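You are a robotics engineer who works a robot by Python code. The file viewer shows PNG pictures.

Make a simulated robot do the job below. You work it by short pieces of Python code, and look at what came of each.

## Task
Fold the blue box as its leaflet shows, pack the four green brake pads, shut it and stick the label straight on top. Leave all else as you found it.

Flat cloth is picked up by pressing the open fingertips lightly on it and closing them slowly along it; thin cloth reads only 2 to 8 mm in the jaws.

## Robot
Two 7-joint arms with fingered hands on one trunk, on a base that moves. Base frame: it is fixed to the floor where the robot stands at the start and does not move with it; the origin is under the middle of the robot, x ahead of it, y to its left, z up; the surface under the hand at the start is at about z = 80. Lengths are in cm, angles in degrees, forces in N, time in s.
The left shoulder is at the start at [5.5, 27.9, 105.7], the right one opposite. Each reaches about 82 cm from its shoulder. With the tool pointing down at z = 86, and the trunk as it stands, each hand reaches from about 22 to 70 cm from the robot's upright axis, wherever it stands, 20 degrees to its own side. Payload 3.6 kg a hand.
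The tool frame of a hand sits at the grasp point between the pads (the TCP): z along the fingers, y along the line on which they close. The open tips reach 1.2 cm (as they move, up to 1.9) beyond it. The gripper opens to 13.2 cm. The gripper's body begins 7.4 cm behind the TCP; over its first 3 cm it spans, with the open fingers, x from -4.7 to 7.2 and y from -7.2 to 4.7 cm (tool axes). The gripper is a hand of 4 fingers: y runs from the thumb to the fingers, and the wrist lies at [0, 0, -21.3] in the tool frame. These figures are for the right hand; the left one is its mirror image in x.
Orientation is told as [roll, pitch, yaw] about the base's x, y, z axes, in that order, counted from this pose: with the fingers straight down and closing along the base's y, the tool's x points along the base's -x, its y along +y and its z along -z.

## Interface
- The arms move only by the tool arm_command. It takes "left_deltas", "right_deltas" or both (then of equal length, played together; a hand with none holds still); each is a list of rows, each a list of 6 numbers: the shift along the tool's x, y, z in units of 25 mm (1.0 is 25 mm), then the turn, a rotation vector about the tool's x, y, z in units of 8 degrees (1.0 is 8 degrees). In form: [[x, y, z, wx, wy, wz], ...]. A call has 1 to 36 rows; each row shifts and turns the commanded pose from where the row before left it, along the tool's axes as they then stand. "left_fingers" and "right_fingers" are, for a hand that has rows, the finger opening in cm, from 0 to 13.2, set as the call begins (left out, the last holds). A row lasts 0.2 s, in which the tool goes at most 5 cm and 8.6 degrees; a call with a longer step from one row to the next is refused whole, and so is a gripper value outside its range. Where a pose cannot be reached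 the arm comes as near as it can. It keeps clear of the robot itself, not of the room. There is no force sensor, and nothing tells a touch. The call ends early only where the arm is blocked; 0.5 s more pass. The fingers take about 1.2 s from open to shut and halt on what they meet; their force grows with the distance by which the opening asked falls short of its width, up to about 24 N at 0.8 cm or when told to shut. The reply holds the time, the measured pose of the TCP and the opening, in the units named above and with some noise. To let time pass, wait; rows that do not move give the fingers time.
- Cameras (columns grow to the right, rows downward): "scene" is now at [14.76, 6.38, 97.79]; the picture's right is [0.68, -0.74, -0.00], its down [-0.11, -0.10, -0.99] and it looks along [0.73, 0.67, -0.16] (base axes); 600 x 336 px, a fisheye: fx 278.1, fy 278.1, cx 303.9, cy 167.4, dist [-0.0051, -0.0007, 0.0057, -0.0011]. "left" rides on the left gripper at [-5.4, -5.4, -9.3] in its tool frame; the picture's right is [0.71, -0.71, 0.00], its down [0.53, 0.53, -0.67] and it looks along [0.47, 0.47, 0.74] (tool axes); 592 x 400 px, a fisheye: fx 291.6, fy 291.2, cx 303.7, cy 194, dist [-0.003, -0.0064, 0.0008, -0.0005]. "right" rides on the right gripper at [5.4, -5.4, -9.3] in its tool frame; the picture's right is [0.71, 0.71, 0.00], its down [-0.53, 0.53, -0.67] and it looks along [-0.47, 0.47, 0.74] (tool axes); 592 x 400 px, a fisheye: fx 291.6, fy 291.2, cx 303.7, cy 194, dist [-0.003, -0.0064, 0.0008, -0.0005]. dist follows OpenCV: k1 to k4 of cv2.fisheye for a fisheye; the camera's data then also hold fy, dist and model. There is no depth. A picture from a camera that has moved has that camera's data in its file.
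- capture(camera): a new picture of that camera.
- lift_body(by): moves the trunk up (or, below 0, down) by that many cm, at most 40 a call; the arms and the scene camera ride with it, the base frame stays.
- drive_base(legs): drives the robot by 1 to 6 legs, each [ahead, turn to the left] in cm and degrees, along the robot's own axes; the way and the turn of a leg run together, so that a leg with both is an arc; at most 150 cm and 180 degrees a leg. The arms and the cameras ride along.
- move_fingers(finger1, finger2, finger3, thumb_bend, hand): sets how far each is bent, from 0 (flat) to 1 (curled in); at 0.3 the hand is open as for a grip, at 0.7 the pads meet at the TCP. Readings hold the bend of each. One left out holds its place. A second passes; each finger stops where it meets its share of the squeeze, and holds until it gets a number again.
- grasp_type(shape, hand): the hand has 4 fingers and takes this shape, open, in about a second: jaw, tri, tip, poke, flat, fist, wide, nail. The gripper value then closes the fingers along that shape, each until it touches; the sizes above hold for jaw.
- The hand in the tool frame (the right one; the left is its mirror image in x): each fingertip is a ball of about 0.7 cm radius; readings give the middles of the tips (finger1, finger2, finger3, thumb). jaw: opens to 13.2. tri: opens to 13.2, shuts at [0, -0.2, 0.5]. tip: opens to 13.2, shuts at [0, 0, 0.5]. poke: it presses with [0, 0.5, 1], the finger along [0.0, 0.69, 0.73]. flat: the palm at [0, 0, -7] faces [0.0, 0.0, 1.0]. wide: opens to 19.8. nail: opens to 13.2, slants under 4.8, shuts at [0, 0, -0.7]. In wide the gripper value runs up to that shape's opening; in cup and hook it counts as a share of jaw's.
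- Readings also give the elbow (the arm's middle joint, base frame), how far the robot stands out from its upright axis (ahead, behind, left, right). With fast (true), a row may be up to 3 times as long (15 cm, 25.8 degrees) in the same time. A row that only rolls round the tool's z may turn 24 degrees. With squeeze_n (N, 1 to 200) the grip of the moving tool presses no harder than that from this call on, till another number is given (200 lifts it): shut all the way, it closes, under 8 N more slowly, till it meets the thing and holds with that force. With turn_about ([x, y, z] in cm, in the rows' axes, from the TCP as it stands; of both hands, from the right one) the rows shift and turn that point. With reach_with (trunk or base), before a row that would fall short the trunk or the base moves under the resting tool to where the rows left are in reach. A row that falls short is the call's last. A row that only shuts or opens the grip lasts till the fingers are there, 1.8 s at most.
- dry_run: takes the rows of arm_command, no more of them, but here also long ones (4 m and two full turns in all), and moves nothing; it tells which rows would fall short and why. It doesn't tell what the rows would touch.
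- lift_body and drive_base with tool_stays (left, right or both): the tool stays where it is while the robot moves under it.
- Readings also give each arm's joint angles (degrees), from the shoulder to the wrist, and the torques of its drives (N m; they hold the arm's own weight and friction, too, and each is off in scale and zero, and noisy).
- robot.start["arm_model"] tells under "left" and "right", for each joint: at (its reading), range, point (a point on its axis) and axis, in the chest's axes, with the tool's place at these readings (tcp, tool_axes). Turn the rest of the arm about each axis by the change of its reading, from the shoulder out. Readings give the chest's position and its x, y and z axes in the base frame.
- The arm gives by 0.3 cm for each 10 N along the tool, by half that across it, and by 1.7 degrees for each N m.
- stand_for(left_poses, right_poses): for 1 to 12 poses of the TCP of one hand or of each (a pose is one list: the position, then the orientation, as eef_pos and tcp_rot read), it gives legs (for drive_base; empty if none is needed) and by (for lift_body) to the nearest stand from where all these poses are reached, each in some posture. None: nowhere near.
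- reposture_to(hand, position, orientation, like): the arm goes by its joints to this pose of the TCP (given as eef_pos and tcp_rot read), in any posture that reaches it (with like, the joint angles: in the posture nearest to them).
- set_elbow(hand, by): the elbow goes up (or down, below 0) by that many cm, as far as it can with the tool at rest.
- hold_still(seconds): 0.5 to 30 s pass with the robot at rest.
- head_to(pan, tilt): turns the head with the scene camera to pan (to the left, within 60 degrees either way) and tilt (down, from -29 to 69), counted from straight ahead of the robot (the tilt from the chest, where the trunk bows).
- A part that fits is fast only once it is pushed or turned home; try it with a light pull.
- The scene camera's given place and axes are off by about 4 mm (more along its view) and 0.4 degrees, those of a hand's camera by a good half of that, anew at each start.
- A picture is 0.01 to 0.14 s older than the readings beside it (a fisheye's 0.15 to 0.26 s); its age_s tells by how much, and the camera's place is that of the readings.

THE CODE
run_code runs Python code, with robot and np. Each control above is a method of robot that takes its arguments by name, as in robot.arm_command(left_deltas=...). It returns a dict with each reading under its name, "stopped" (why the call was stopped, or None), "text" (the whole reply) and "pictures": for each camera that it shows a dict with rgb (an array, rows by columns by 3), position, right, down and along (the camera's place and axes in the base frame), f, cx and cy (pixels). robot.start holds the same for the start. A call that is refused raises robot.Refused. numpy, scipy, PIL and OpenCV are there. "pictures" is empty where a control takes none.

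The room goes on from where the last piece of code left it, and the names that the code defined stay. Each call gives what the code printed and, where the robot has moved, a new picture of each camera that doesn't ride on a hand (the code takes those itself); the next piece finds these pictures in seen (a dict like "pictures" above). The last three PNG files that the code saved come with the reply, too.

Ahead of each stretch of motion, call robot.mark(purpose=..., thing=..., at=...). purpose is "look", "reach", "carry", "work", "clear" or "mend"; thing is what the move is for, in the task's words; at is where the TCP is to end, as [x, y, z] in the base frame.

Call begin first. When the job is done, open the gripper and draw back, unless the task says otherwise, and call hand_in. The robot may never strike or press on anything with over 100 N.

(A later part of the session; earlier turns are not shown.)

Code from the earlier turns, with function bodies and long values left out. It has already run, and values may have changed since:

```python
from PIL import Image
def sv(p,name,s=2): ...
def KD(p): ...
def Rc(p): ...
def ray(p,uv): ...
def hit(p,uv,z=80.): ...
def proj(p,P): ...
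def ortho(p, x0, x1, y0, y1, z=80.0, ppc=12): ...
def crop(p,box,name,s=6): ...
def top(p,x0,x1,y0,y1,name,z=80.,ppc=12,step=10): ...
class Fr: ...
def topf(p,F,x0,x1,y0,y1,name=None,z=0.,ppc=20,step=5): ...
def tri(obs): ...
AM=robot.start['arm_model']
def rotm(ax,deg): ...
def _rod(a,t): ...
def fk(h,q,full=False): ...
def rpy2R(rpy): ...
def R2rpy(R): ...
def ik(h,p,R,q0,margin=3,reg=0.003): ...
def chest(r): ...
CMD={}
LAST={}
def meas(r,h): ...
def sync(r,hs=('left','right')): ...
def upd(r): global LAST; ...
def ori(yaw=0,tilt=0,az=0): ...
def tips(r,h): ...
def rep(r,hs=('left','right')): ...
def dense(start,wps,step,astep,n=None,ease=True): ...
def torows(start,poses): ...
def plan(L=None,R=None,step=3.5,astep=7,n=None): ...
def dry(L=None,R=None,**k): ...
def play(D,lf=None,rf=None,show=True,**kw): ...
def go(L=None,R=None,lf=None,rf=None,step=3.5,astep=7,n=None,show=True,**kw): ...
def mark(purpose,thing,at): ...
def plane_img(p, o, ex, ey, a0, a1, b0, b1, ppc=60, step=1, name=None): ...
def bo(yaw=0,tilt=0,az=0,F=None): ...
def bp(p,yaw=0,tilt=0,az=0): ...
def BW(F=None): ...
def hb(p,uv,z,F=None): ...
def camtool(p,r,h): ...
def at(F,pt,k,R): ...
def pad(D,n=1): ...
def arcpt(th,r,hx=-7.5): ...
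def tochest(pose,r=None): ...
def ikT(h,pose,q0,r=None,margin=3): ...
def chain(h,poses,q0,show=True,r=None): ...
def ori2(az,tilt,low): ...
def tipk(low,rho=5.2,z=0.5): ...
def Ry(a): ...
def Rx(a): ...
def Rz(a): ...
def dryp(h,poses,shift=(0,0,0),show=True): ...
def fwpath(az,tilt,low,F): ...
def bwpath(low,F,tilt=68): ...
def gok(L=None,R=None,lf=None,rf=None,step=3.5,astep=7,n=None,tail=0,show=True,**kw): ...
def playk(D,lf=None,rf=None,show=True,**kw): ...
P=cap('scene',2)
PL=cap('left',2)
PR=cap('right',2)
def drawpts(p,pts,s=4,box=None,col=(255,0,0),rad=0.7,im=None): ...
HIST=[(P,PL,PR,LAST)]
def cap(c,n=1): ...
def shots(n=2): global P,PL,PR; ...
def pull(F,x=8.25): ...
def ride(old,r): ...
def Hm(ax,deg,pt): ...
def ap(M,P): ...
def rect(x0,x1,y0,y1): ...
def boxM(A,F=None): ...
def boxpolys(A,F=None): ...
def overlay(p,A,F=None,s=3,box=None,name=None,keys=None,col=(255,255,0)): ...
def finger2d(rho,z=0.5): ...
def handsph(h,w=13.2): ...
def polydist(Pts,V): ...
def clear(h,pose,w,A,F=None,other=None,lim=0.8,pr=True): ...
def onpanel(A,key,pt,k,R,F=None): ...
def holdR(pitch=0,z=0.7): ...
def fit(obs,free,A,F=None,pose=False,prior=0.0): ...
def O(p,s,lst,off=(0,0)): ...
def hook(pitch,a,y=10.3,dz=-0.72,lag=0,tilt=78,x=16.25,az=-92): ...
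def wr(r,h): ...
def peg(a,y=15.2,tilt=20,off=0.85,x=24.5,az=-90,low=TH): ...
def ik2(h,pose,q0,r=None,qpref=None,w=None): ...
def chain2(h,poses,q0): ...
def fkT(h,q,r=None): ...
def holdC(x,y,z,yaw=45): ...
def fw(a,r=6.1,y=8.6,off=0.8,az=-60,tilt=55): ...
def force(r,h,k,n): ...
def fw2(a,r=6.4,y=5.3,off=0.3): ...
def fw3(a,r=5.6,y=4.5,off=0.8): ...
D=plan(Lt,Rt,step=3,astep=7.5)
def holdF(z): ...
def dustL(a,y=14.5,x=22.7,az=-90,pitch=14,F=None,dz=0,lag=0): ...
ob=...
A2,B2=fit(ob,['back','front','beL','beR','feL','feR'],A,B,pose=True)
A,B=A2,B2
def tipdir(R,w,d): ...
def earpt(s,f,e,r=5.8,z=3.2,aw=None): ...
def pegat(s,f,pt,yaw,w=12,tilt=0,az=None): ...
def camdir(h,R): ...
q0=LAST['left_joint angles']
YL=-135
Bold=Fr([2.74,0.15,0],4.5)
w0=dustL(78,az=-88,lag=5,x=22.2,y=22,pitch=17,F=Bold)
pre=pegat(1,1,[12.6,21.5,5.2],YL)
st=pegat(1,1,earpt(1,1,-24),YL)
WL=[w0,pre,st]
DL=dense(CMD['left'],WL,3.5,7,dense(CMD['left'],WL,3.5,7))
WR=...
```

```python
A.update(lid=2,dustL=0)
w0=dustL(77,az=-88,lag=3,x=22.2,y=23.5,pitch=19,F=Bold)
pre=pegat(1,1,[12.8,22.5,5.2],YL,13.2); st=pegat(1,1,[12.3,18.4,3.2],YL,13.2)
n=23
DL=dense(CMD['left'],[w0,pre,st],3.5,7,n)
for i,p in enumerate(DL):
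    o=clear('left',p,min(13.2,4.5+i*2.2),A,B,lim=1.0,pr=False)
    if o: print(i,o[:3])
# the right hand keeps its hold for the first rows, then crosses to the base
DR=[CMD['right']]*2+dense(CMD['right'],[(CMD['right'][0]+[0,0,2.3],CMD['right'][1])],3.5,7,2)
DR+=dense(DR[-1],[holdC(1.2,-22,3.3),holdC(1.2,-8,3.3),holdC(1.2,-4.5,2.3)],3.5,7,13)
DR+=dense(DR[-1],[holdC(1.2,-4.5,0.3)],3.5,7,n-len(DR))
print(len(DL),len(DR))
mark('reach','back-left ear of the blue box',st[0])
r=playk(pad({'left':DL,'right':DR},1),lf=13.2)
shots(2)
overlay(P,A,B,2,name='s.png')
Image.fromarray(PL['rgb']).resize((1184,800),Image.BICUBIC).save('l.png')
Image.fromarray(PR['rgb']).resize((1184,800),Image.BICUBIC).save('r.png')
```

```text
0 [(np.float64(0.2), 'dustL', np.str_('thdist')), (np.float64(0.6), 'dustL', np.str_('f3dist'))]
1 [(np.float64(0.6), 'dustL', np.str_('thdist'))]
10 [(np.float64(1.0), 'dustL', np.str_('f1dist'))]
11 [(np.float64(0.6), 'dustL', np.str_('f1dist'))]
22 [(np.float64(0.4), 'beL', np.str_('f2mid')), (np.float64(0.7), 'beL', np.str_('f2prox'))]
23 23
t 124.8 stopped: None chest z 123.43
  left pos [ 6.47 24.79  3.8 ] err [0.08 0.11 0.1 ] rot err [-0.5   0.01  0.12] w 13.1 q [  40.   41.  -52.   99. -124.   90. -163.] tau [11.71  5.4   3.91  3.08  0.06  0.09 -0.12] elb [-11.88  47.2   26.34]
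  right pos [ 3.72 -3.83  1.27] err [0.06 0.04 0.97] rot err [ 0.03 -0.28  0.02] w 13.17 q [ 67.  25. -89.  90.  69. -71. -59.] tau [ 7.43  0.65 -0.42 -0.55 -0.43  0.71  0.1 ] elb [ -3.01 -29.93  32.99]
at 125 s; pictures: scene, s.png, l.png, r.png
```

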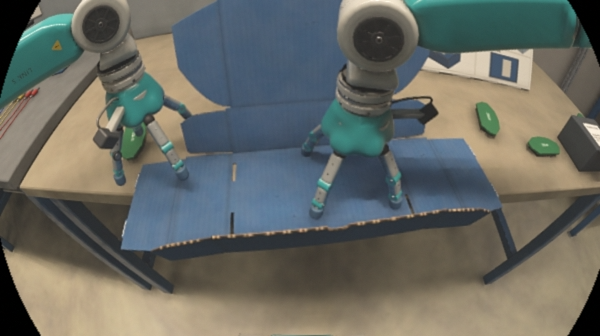

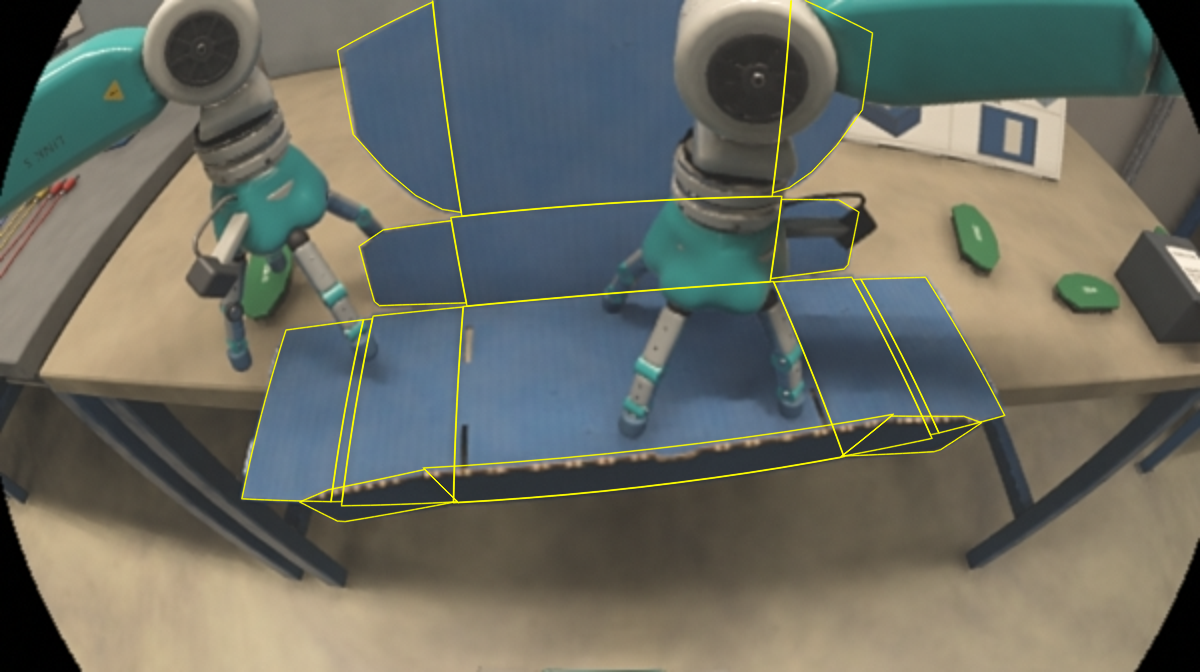

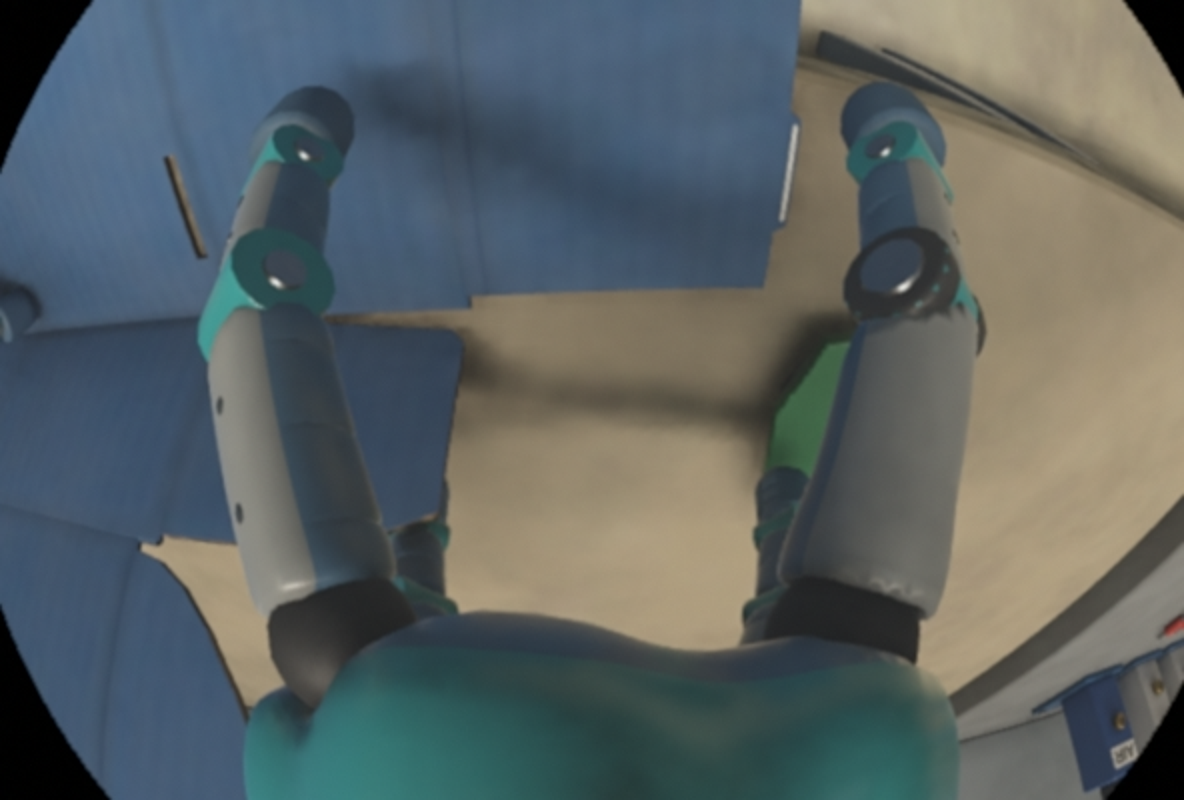

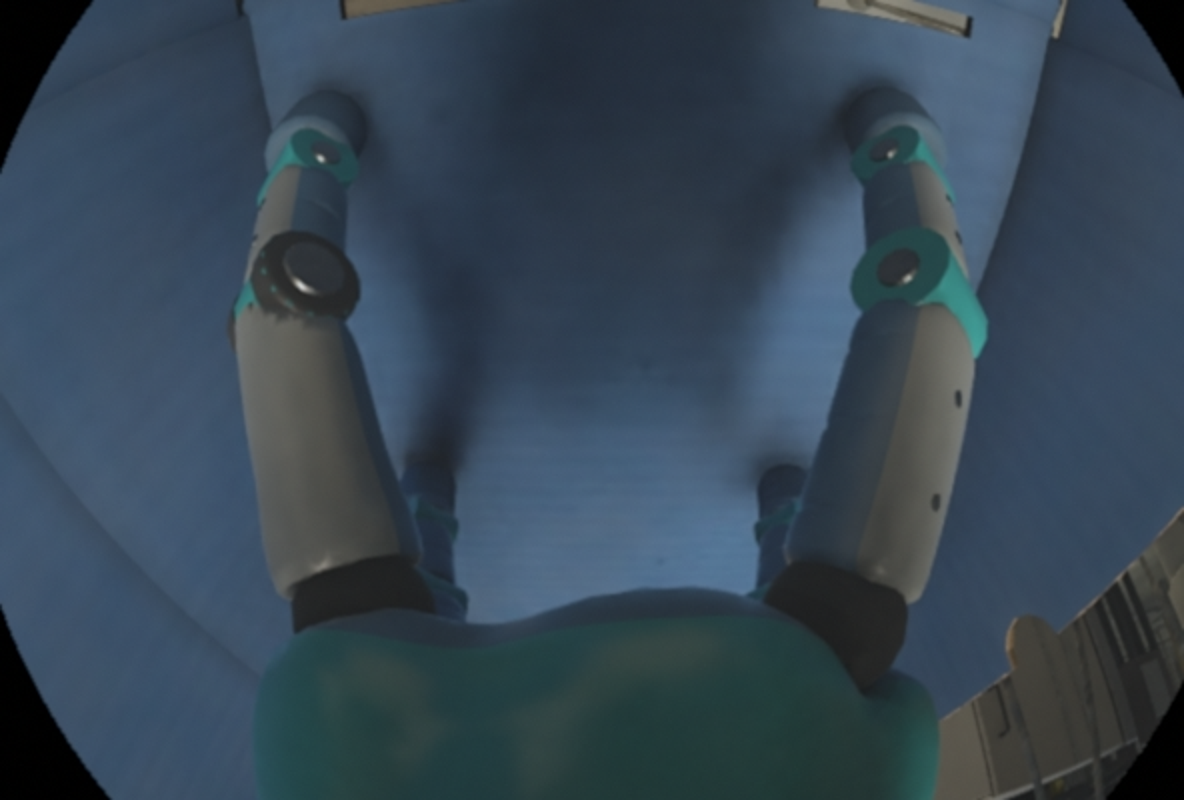

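```python
ARC=[(9.2,18.4),(6.2,17.3),(4.2,15.2),(3.4,12.6),(3.9,9.7),(5.0,7.7),(5.9,6.9)]
def arcposes(s,f,yaw,pts,z=3.2,dx=0): return [pegat(s,f,[f*(x+dx),s*y,z],yaw,13.2) for x,y in pts]
W=arcposes(1,1,YL,ARC)
mark('work','back-left ear of the blue box',W[-1][0])
r=gok(L=W,step=1.7,tail=1)
shots(2)
A['beL']=155
overlay(P,A,B,2,name='s.png')
Image.fromarray(PL['rgb']).resize((1184,800),Image.BICUBIC).save('l.png')
Image.fromarray(PR['rgb']).resize((1184,800),Image.BICUBIC).save('r.png')
```

```text
t 127.4 stopped: None chest z 123.38
  left pos [ 1.27 12.53  3.69] err [-0.05 -0.   -0.01] rot err [-0.44  0.09  0.12] w 13.17 q [  45.   27.  -62.  102. -128.   95. -145.] tau [12.28  1.97  3.76  3.34 -0.03 -0.1  -0.16] elb [-9.15 39.8  24.56]
  right pos [ 3.72 -3.82  1.3 ] err [0.07 0.06 1.  ] rot err [ 0.02 -0.14  0.12] w 13.19 q [ 67.  25. -89.  90.  69. -71. -60.] tau [ 6.53  0.05 -0.46 -0.5  -0.35  0.68  0.05] elb [ -2.75 -30.2   33.27]
at 128 s; pictures: scene, s.png, l.png, r.png
```

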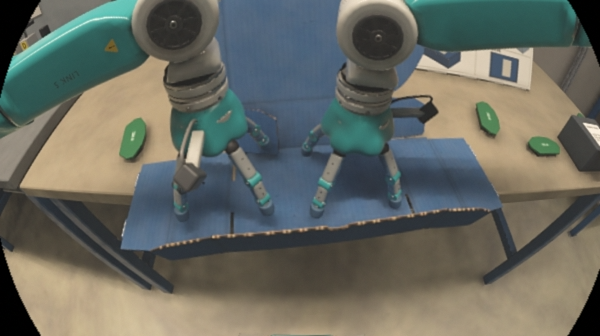

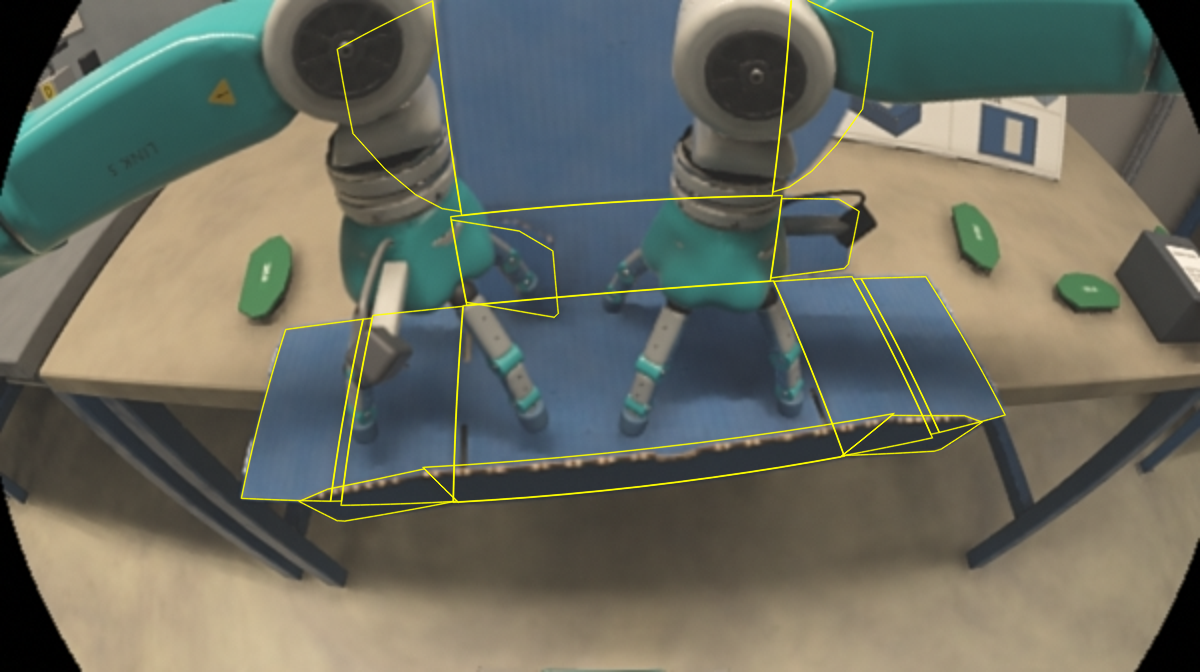

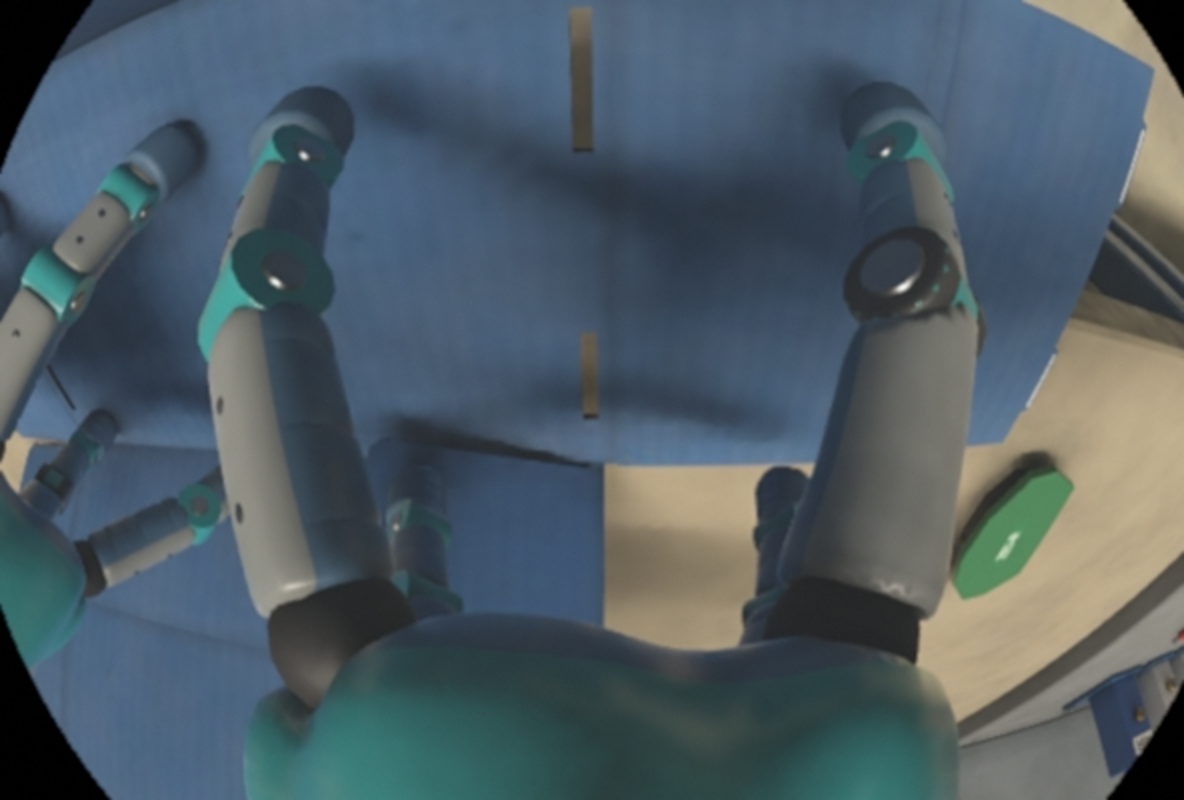

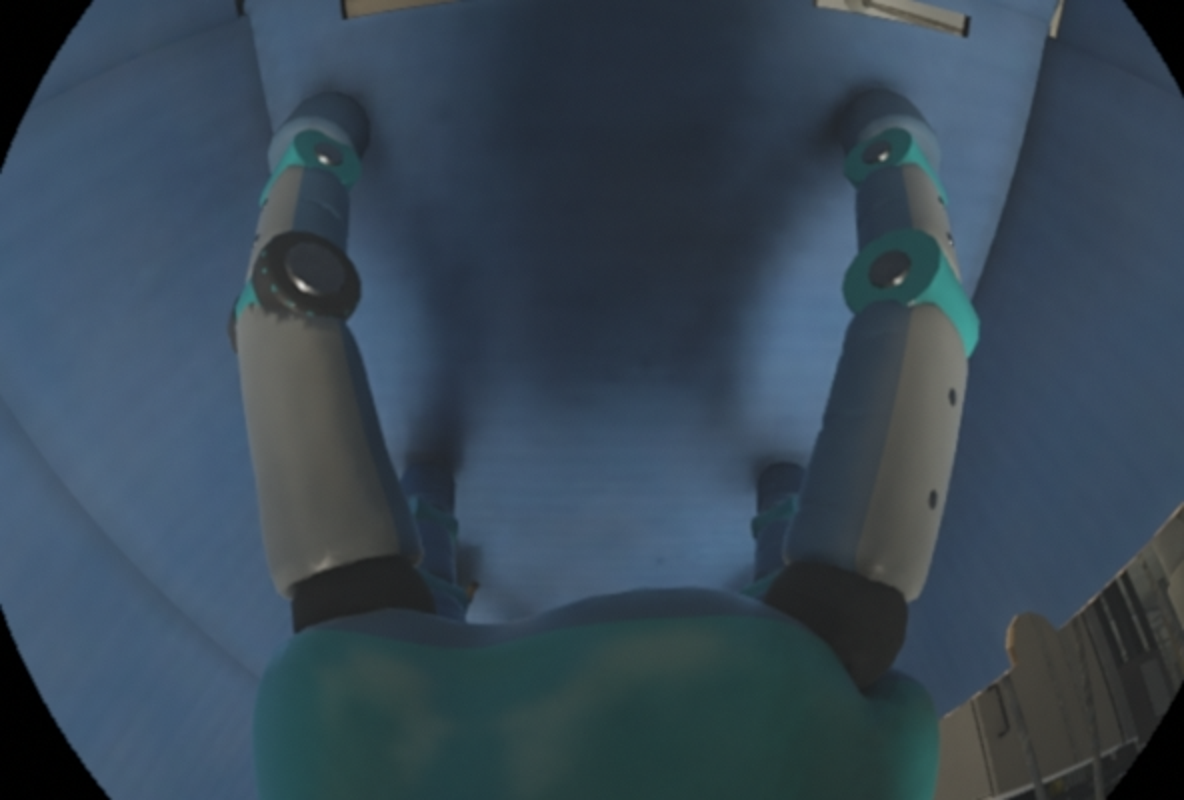

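```python
W=[pegat(1,1,[4.6,9.5,3.2],YL,13.2),pegat(1,-1,[-6.2,15,3.3],YL,13.2),pegat(1,-1,[-7.5,20.6,3.8],YL,13.2),pegat(1,-1,[-9.8,21.5,4.0],YL,13.2),pegat(1,-1,[-12.0,20.6,3.6],YL,13.2),pegat(1,-1,[-12.0,18.4,3.2],YL,13.2)]
A['beL']=92
for p in dense(CMD['left'],W,2.5,7,10):
    clear('left',p,13.2,A,B,lim=0.8)
mark('reach','front-left ear of the blue box',W[-1][0])
r=gok(L=W,step=2.5,tail=1)
shots(2)
overlay(P,A,B,2,name='s.png')
overlay(PL,A,B,2,name='l.png')
```

```text
beL/f2prox:0.6
   beL/f2prox:-0.8 beL/f2mid:-0.7 beL/f2dist:0.3
   beL/f2mid:0.2 beL/f2dist:0.3
   
   
   
   
   feL/f1mid:0.7 feL/f1dist:0.8
   
   feL/f1mid:0.2 feL/f1prox:0.5
t 130.1 stopped: None chest z 123.41
  left pos [-7.49 23.    3.62] err [ 0.01 -0.1  -0.08] rot err [-0.11 -0.3   0.02] w 13.14 q [  31.   47.  -61.  127. -132.   94. -142.] tau [ 8.21  5.53  3.35  3.43  0.07  0.02 -0.15] elb [-16.45  50.51  25.42]
  right pos [ 3.71 -3.78  1.3 ] err [0.06 0.1  1.  ] rot err [-0.06 -0.08  0.12] w 13.0 q [ 67.  25. -89.  90.  69. -71. -60.] tau [ 7.05  0.23 -0.82 -0.63 -0.25  0.68  0.1 ] elb [ -2.72 -29.99  33.45]
at 130 s; pictures: scene, s.png, l.png
```

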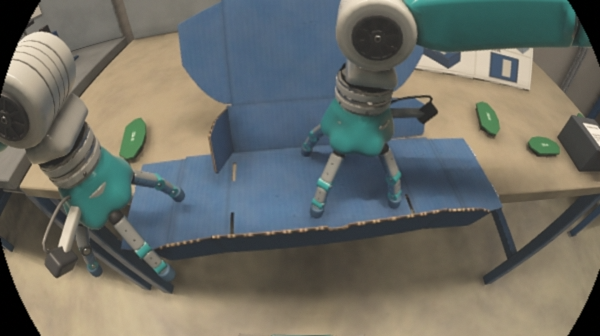

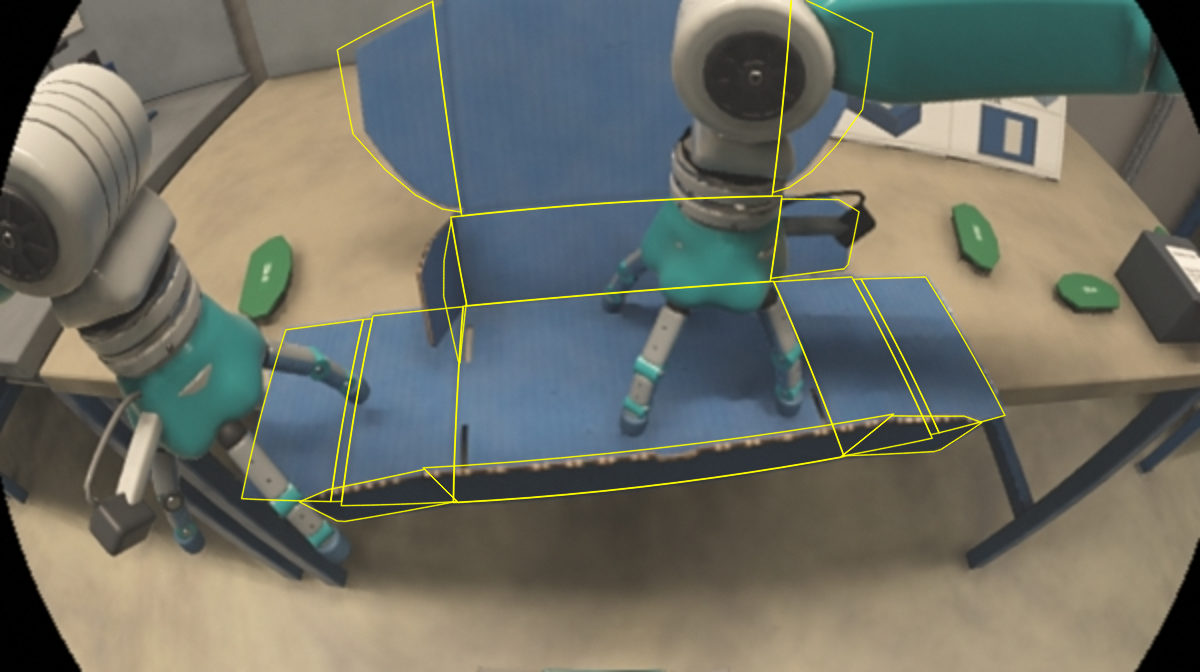

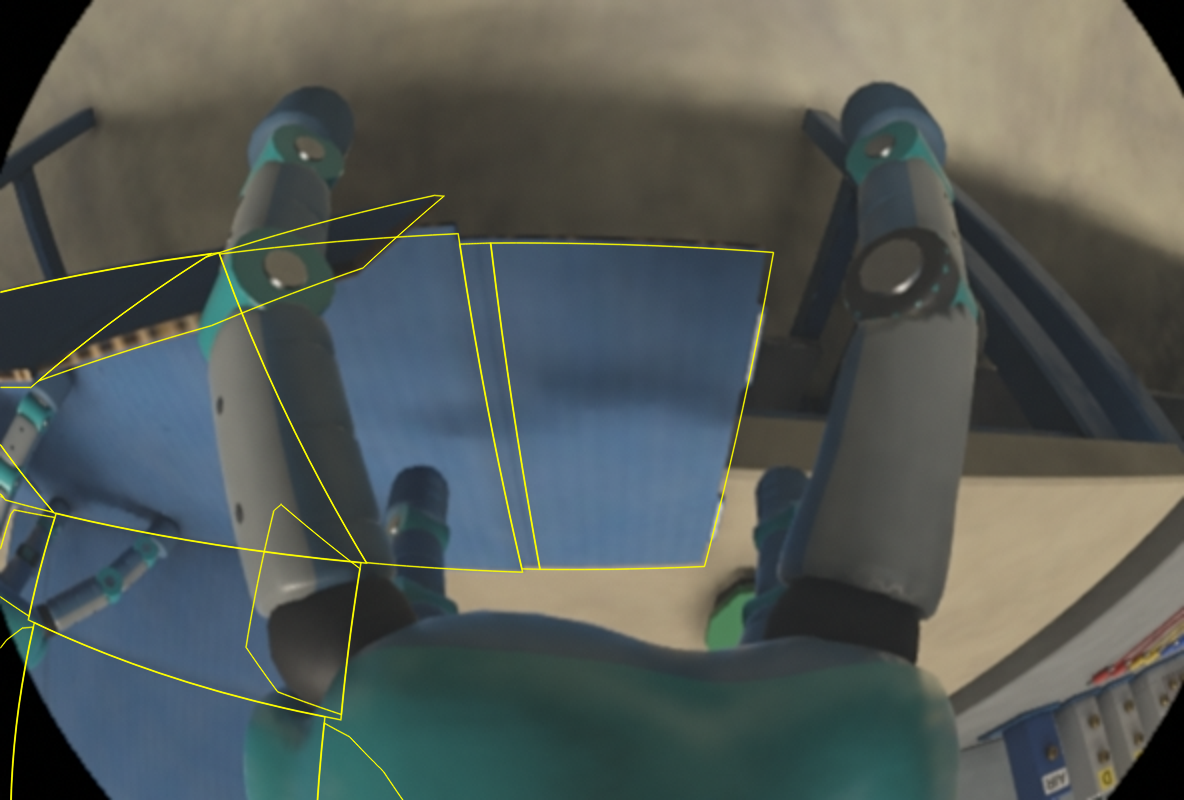

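```python
shots(4)
crop(P,(165,0,285,190),'a.png',6)
crop(P,(370,60,470,160),'b.png',8)
P0,PL0,PR0,_=HIST[-3]
crop(P0,(200,90,320,190),'c.png',8)
```

```text
at 130 s; pictures: a.png, b.png, c.png
```

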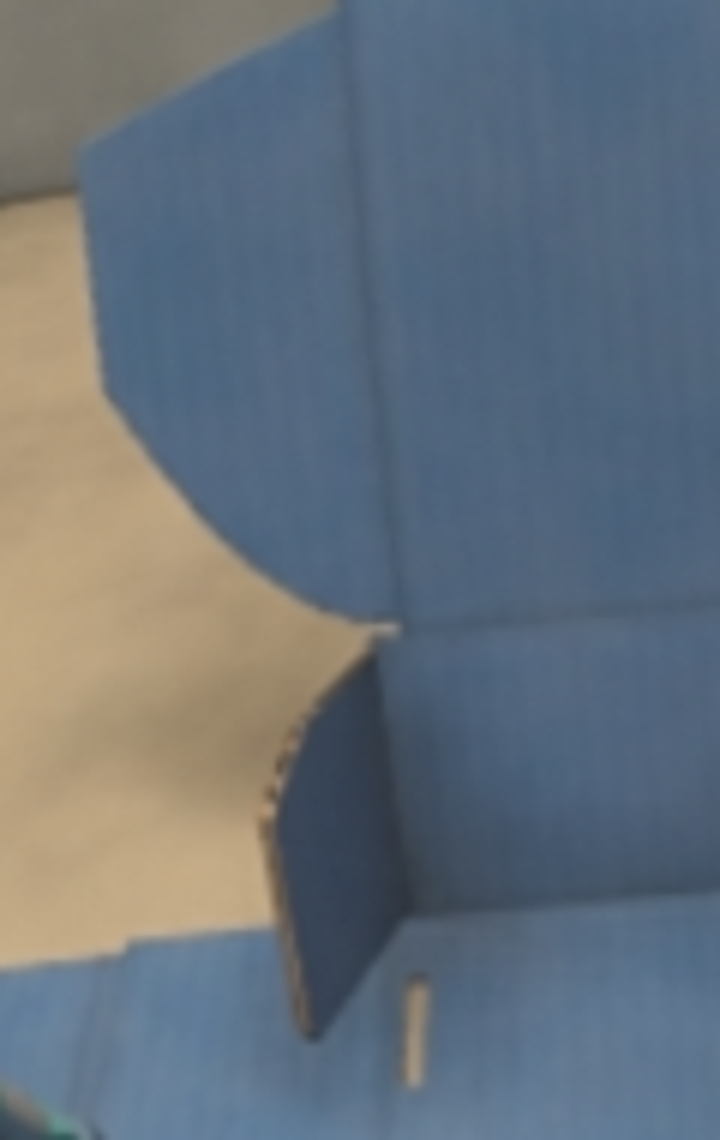

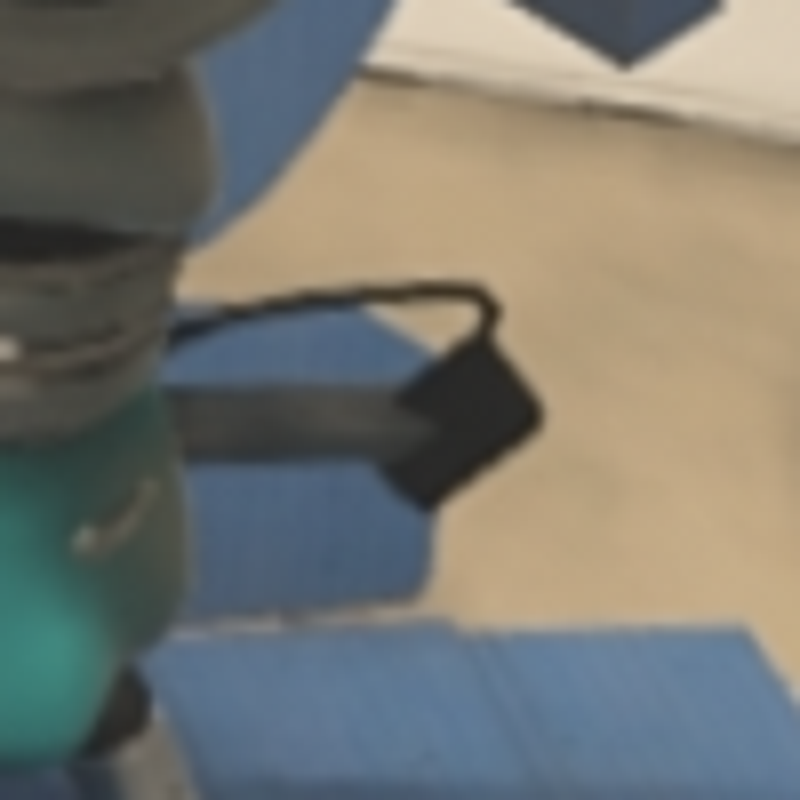

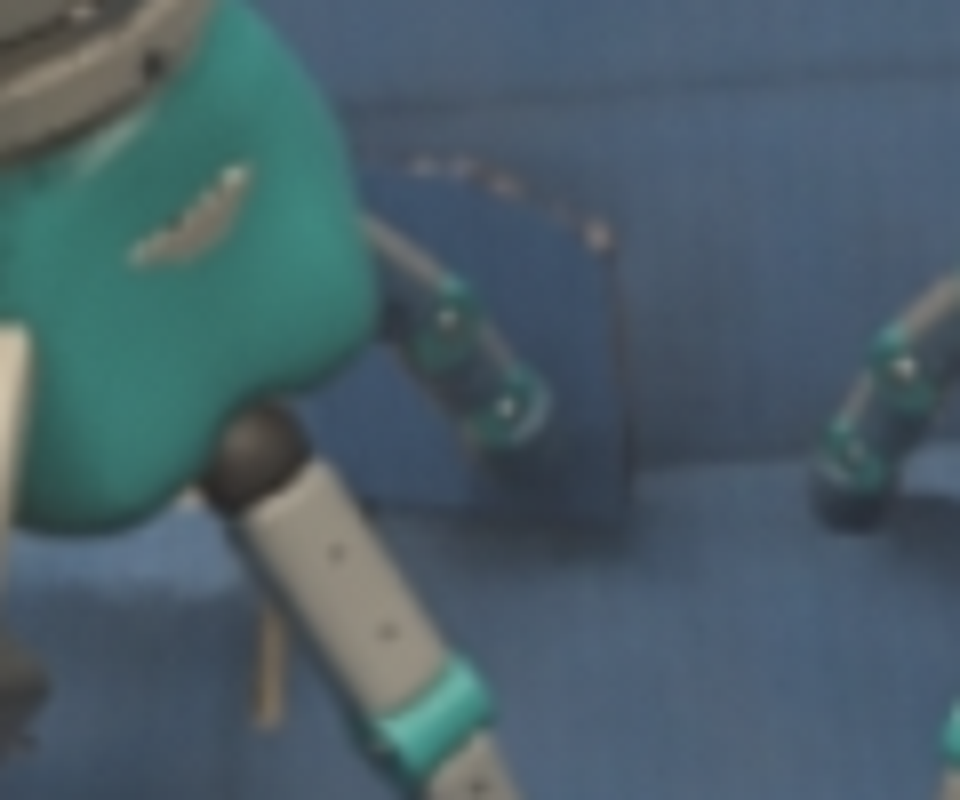

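```python
ob=O(P,6,[((338,8),'dustL',(30.6,11.3)),((78,152),'dustL',(28.6,17.85)),((105,392),'dustL',(22.7,17.85)),((400,626),'dustL',(15.8,11.3)),((375,655),'beL',(15.35,12.1)),((268,820),'beL',(13.8,19.85)),((310,1035),'beL',(8.5,19.7)),((410,918),'base',(8.1,12.1)),((127,941),'outL',(8.05,19.85))],(165,0))
A2,_=fit(ob,['back','beL','lid','dustL'],A,B,prior=0.05)
ob=O(P0,8,[((612,235),'beL',(13.8,19.85)),((628,535),'beL',(8.5,19.7)),((475,160),'beL',(15,17.5))],(200,90))
A3,_=fit(ob,['back','beL'],{**A2,'beL':150},B,prior=0.01)
```

```text
{'back': 66.9, 'beL': 80.6, 'lid': 1.5, 'dustL': -1.5} [1.95 0.46] 6.5 res [0.4 2.1 2.1 0.5 1.9 0.7 1.5 0.1 1.1]
{'back': 68.1, 'beL': 154.9} [1.95 0.46] 6.5 res [0.6 1.7 0.7]
at 130 s; pictures: none, as the robot has not moved
```

```python
A.update(back=67,beL=81,lid=1.5,dustL=-1)
FARC=[(9.2,18.4),(6.2,17.3),(4.5,15.2),(4.4,12.3),(4.2,9.4),(2.9,8.0),(5.0,7.6),(7.05,7.5)]
W=arcposes(1,-1,YL,FARC)
for p in W: clear('left',p,13.2,{**A,'feL':0,'beL':0},B,other=('right',CMD['right'],13.2),lim=0.3)
mark('work','front-left ear of the blue box',W[-1][0])
r=gok(L=W,step=1.6,tail=1)
shots(2)
overlay(P,{**A,'feL':165,'front':72,'beL':130},B,2,name='s.png')
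overlay(PL,{**A,'feL':165,'front':72,'beL':130},B,2,name='l.png')
```

```text
feL/f1mid:-0.7 feL/f1dist:-0.6
   
   
   
   
   
   
   
t 133.4 stopped: None chest z 123.51
  left pos [-1.23 12.9   3.82] err [0.12 0.07 0.12] rot err [-0.05 -0.22  0.32] w 13.15 q [  42.   28.  -63.  108. -130.   97. -142.] tau [10.93  1.16  3.26  3.61  0.19  0.1  -0.14] elb [-9.96 40.25 23.68]
  right pos [ 3.57 -3.75  1.38] err [-0.08  0.12  1.08] rot err [0.   0.   0.02] w 13.15 q [ 67.  25. -89.  90.  69. -71. -60.] tau [ 6.71  1.55 -0.4  -0.8  -0.29  0.33  0.12] elb [ -2.72 -29.99  33.45]
at 133 s; pictures: scene, s.png, l.png
```

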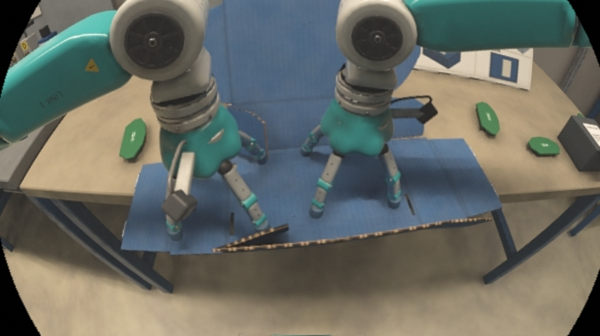

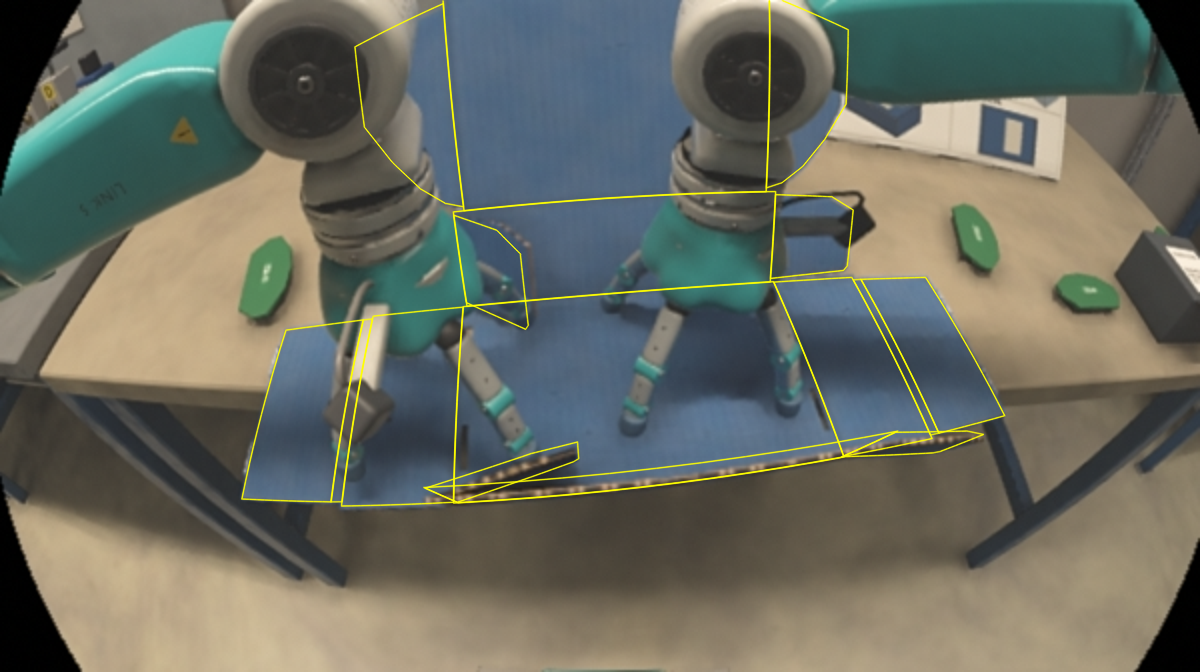

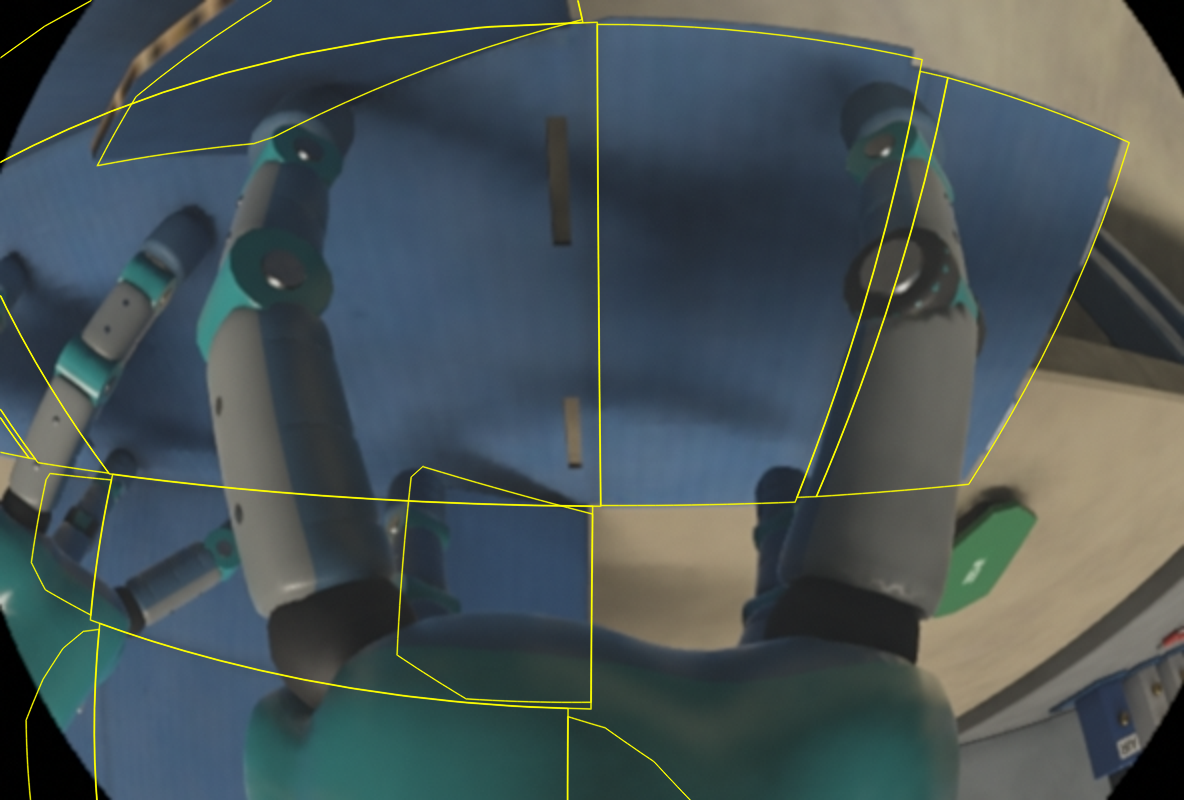

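```python
print(finger2d(7.3).round(2))
An={**A,'front':90,'feL':90,'beL':88}
for xc in (-6.4,-6.2,-6.0,-5.8):
    print(xc,end=''); clear('left',holdC(xc,5.7,1.35,YL),13.2,An,B,lim=0.6)
A.update(front=69,feL=88,beL=88,back=64)
W=[pegat(1,-1,[-5.2,9.6,3.8],YL,13.2),pegat(1,-1,[-5.0,12.8,6.0],YL,13.2),pegat(1,-1,[-5.6,13.2,9.8],YL,13.2),holdC(-5,13,11,YL-1.5),holdC(-8.0,5.9,10.6,YL-3.5)]
D=plan(L=W,step=2.8)
for p in D['left']: print(B.l(p[0]).round(1),end=''); clear('left',p,13.2,A,B,other=('right',CMD['right'],13.2),lim=0.5)
print(dryp('left',W+[holdC(-8.2,5.7,2,YL-3.5)]))
```

```text
Traceback (most recent call last):
  File "code74", line 1, in <module>
    print(finger2d(7.3).round(2))
          ^^^^^^^^^^^^^^^^^^^
AttributeError: 'tuple' object has no attribute 'round'. Did you mean: 'count'?
at 133 s; pictures: none, as the robot has not moved
```

```python
print(np.array(finger2d(7.3)).round(2).tolist())
An={**A,'front':90,'feL':90,'beL':88}
for xc in (-6.4,-6.2,-6.0,-5.8):
    print(xc,end=''); clear('left',holdC(xc,5.7,1.35,YL),13.2,An,B,lim=0.6)
A.update(front=69,feL=88,beL=88,back=64)
W=[pegat(1,-1,[-5.2,9.6,3.8],YL,13.2),pegat(1,-1,[-5.0,12.8,6.0],YL,13.2),pegat(1,-1,[-5.6,13.2,9.8],YL,13.2),holdC(-5,13,11,YL-1.5),holdC(-8.0,5.9,10.6,YL-3.5)]
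D=plan(L=W,step=2.8)
for p in D['left']: print(B.l(p[0]).round(1),end=''); clear('left',p,13.2,A,B,other=('right',CMD['right'],13.2),lim=0.5)
print(dryp('left',W+[holdC(-8.2,5.7,2,YL-3.5)]))
```

```text
[[3.1, -7.6], [5.65, -3.42], [7.31, -1.1], [7.3, 0.5]]
-6.4   base/f2dist:-0.0 base/f3dist:-0.0 front/f1prox:0.1 front/thprox:0.1 TABLE/f2dist:0.2 TABLE/f3dist:0.3 feL/f3mid:0.4 feL/f3dist:0.5
-6.2   front/f1prox:-0.1 front/thprox:-0.1 base/f2dist:-0.0 base/f3dist:-0.0 TABLE/f2dist:0.2 TABLE/f3dist:0.2 feL/f3mid:0.4 feL/f3dist:0.5
-6.0   front/f1prox:-0.2 front/thprox:-0.2 base/f2dist:-0.0 base/f3dist:-0.0 TABLE/f2dist:0.2 TABLE/f3dist:0.2 feL/f3mid:0.4 feL/f3dist:0.5
-5.8   front/f1prox:-0.4 front/thprox:-0.4 base/f2dist:-0.0 base/f3dist:-0.0 TABLE/f2dist:0.2 TABLE/f3dist:0.2 feL/f3mid:0.4 feL/f3dist:0.5
[-0.2 14.5  4.2]   
[ 0.1 16.6  5.6]   feL/f1mid:-0.8 beL/f2mid:-0.7 beL/f2prox:-0.5 feL/f1prox:-0.2 beL/f2dist:0.1 feL/f1dist:0.1
[ 0.  18.1  7.4]   beL/f2mid:-0.3 feL/f1mid:-0.3 beL/f2dist:-0.2 feL/f1dist:-0.2
[-0.4 18.3  9.9]   beL/f2dist:0.3 feL/f1dist:0.5
[-1.8 16.8 10.5]   
[-3.4 14.9 10.8]   
[-5.  12.9 11. ]   
[-6.  10.6 10.9]   
[-7.   8.2 10.7]   
[-8.   5.9 10.6]   OTHER palm/f2dist:1.4
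every row is in reach
True
at 133 s; pictures: scene
```

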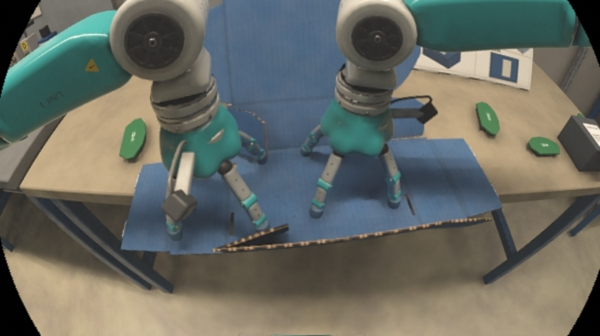

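```python
W=[pegat(1,-1,[-5.2,9.8,3.8],YL,13.2),pegat(1,-1,[-5.0,13.2,6.0],YL,13.2),pegat(1,-1,[-5.6,13.6,9.9],YL,13.2),holdC(-5,13,11,YL-1.5),holdC(-8.6,6.3,10.2,YL-3.5),holdC(-9.2,5.7,7,YL-3.8),holdC(-9.2,5.7,1.95,YL-3.8)]
DL=plan(L=W,step=2.8)['left']; n=len(DL)
DR=[CMD['right']]*3+dense(CMD['right'],[holdC(1.2,-4.7,2.6)],3.5,7,2)
DR+=dense(DR[-1],[holdC(1.2,-8,3.7),holdC(1.5,-24,3.7),holdC(3,-26.5,3.7)],3.5,7,n-len(DR))
for a,b in zip(DL,DR):
    o=clear('left',a,13.2,A,B,other=('right',b,13.2),lim=0.3,pr=False)+clear('right',b,13.2,A,B,lim=0.3,pr=False)
    print(B.l(a[0]).round(1),B.l(b[0]).round(1),[(float(x),y,str(z)) for x,y,z in o[:2]])
mark('reach','front wall of the blue box',W[-1][0])
r=playk(pad({'left':DL,'right':DR},1))
shots(2)
overlay(P,A,B,2,name='s.png')
overlay(PL,A,B,2,name='l.png')
```

```text
[-0.3 14.7  4.2] [ 1.2 -4.5  0.3] [(-0.7, 'TABLE', 'f3dist'), (-0.7, 'TABLE', 'thdist')]
[ 0.1 16.9  5.5] [ 1.2 -4.5  0.3] [(-0.7, 'beL', 'f2mid'), (-0.7, 'feL', 'f1mid')]
[ 0.  18.5  7.4] [ 1.2 -4.5  0.3] [(0.1, 'beL', 'f2mid'), (0.1, 'feL', 'f1mid')]
[-0.4 18.7 10. ] [ 1.2 -4.6  1.5] [(0.1, 'base', 'f1dist'), (0.1, 'base', 'f2dist')]
[-1.8 17.  10.6] [ 1.2 -4.7  2.6] []
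[-3.4 15.  10.8] [ 1.2 -7.4  3.5] []
[-5.1 12.9 11. ] [  1.2 -10.1   3.7] []
[-6.3 10.6 10.7] [  1.3 -12.9   3.7] []
[-7.6  8.3 10.4] [  1.3 -15.7   3.7] []
[-8.7  6.2  9.8] [  1.4 -18.5   3.7] []
[-9.2  5.7  7.2] [  1.4 -21.3   3.7] []
[-9.2  5.7  4.6] [  1.6 -24.1   3.7] []
[-9.2  5.7  2. ] [  3.  -26.5   3.7] []
t 136.7 stopped: None chest z 123.54
  left pos [-7.85  5.09  1.95] err [-0.02 -0.    0.  ] rot err [0.   0.   0.22] w 13.14 q [  51.   18.  -79.  106. -129.   90. -127.] tau [11.27  0.89  3.78  3.64  0.05  0.09 -0.09] elb [-7.33 34.12 25.15]
  right pos [  7.68 -25.58   3.97] err [-0.25 -0.05  0.27] rot err [-0.2  -0.09 -0.08] w 13.22 q [ 64.  57. -88.  98.  76. -64. -84.] tau [12.63  5.04  3.88  0.71 -0.12 -0.26  0.18] elb [ -8.45 -45.3   39.12]
at 137 s; pictures: scene, s.png, l.png
```

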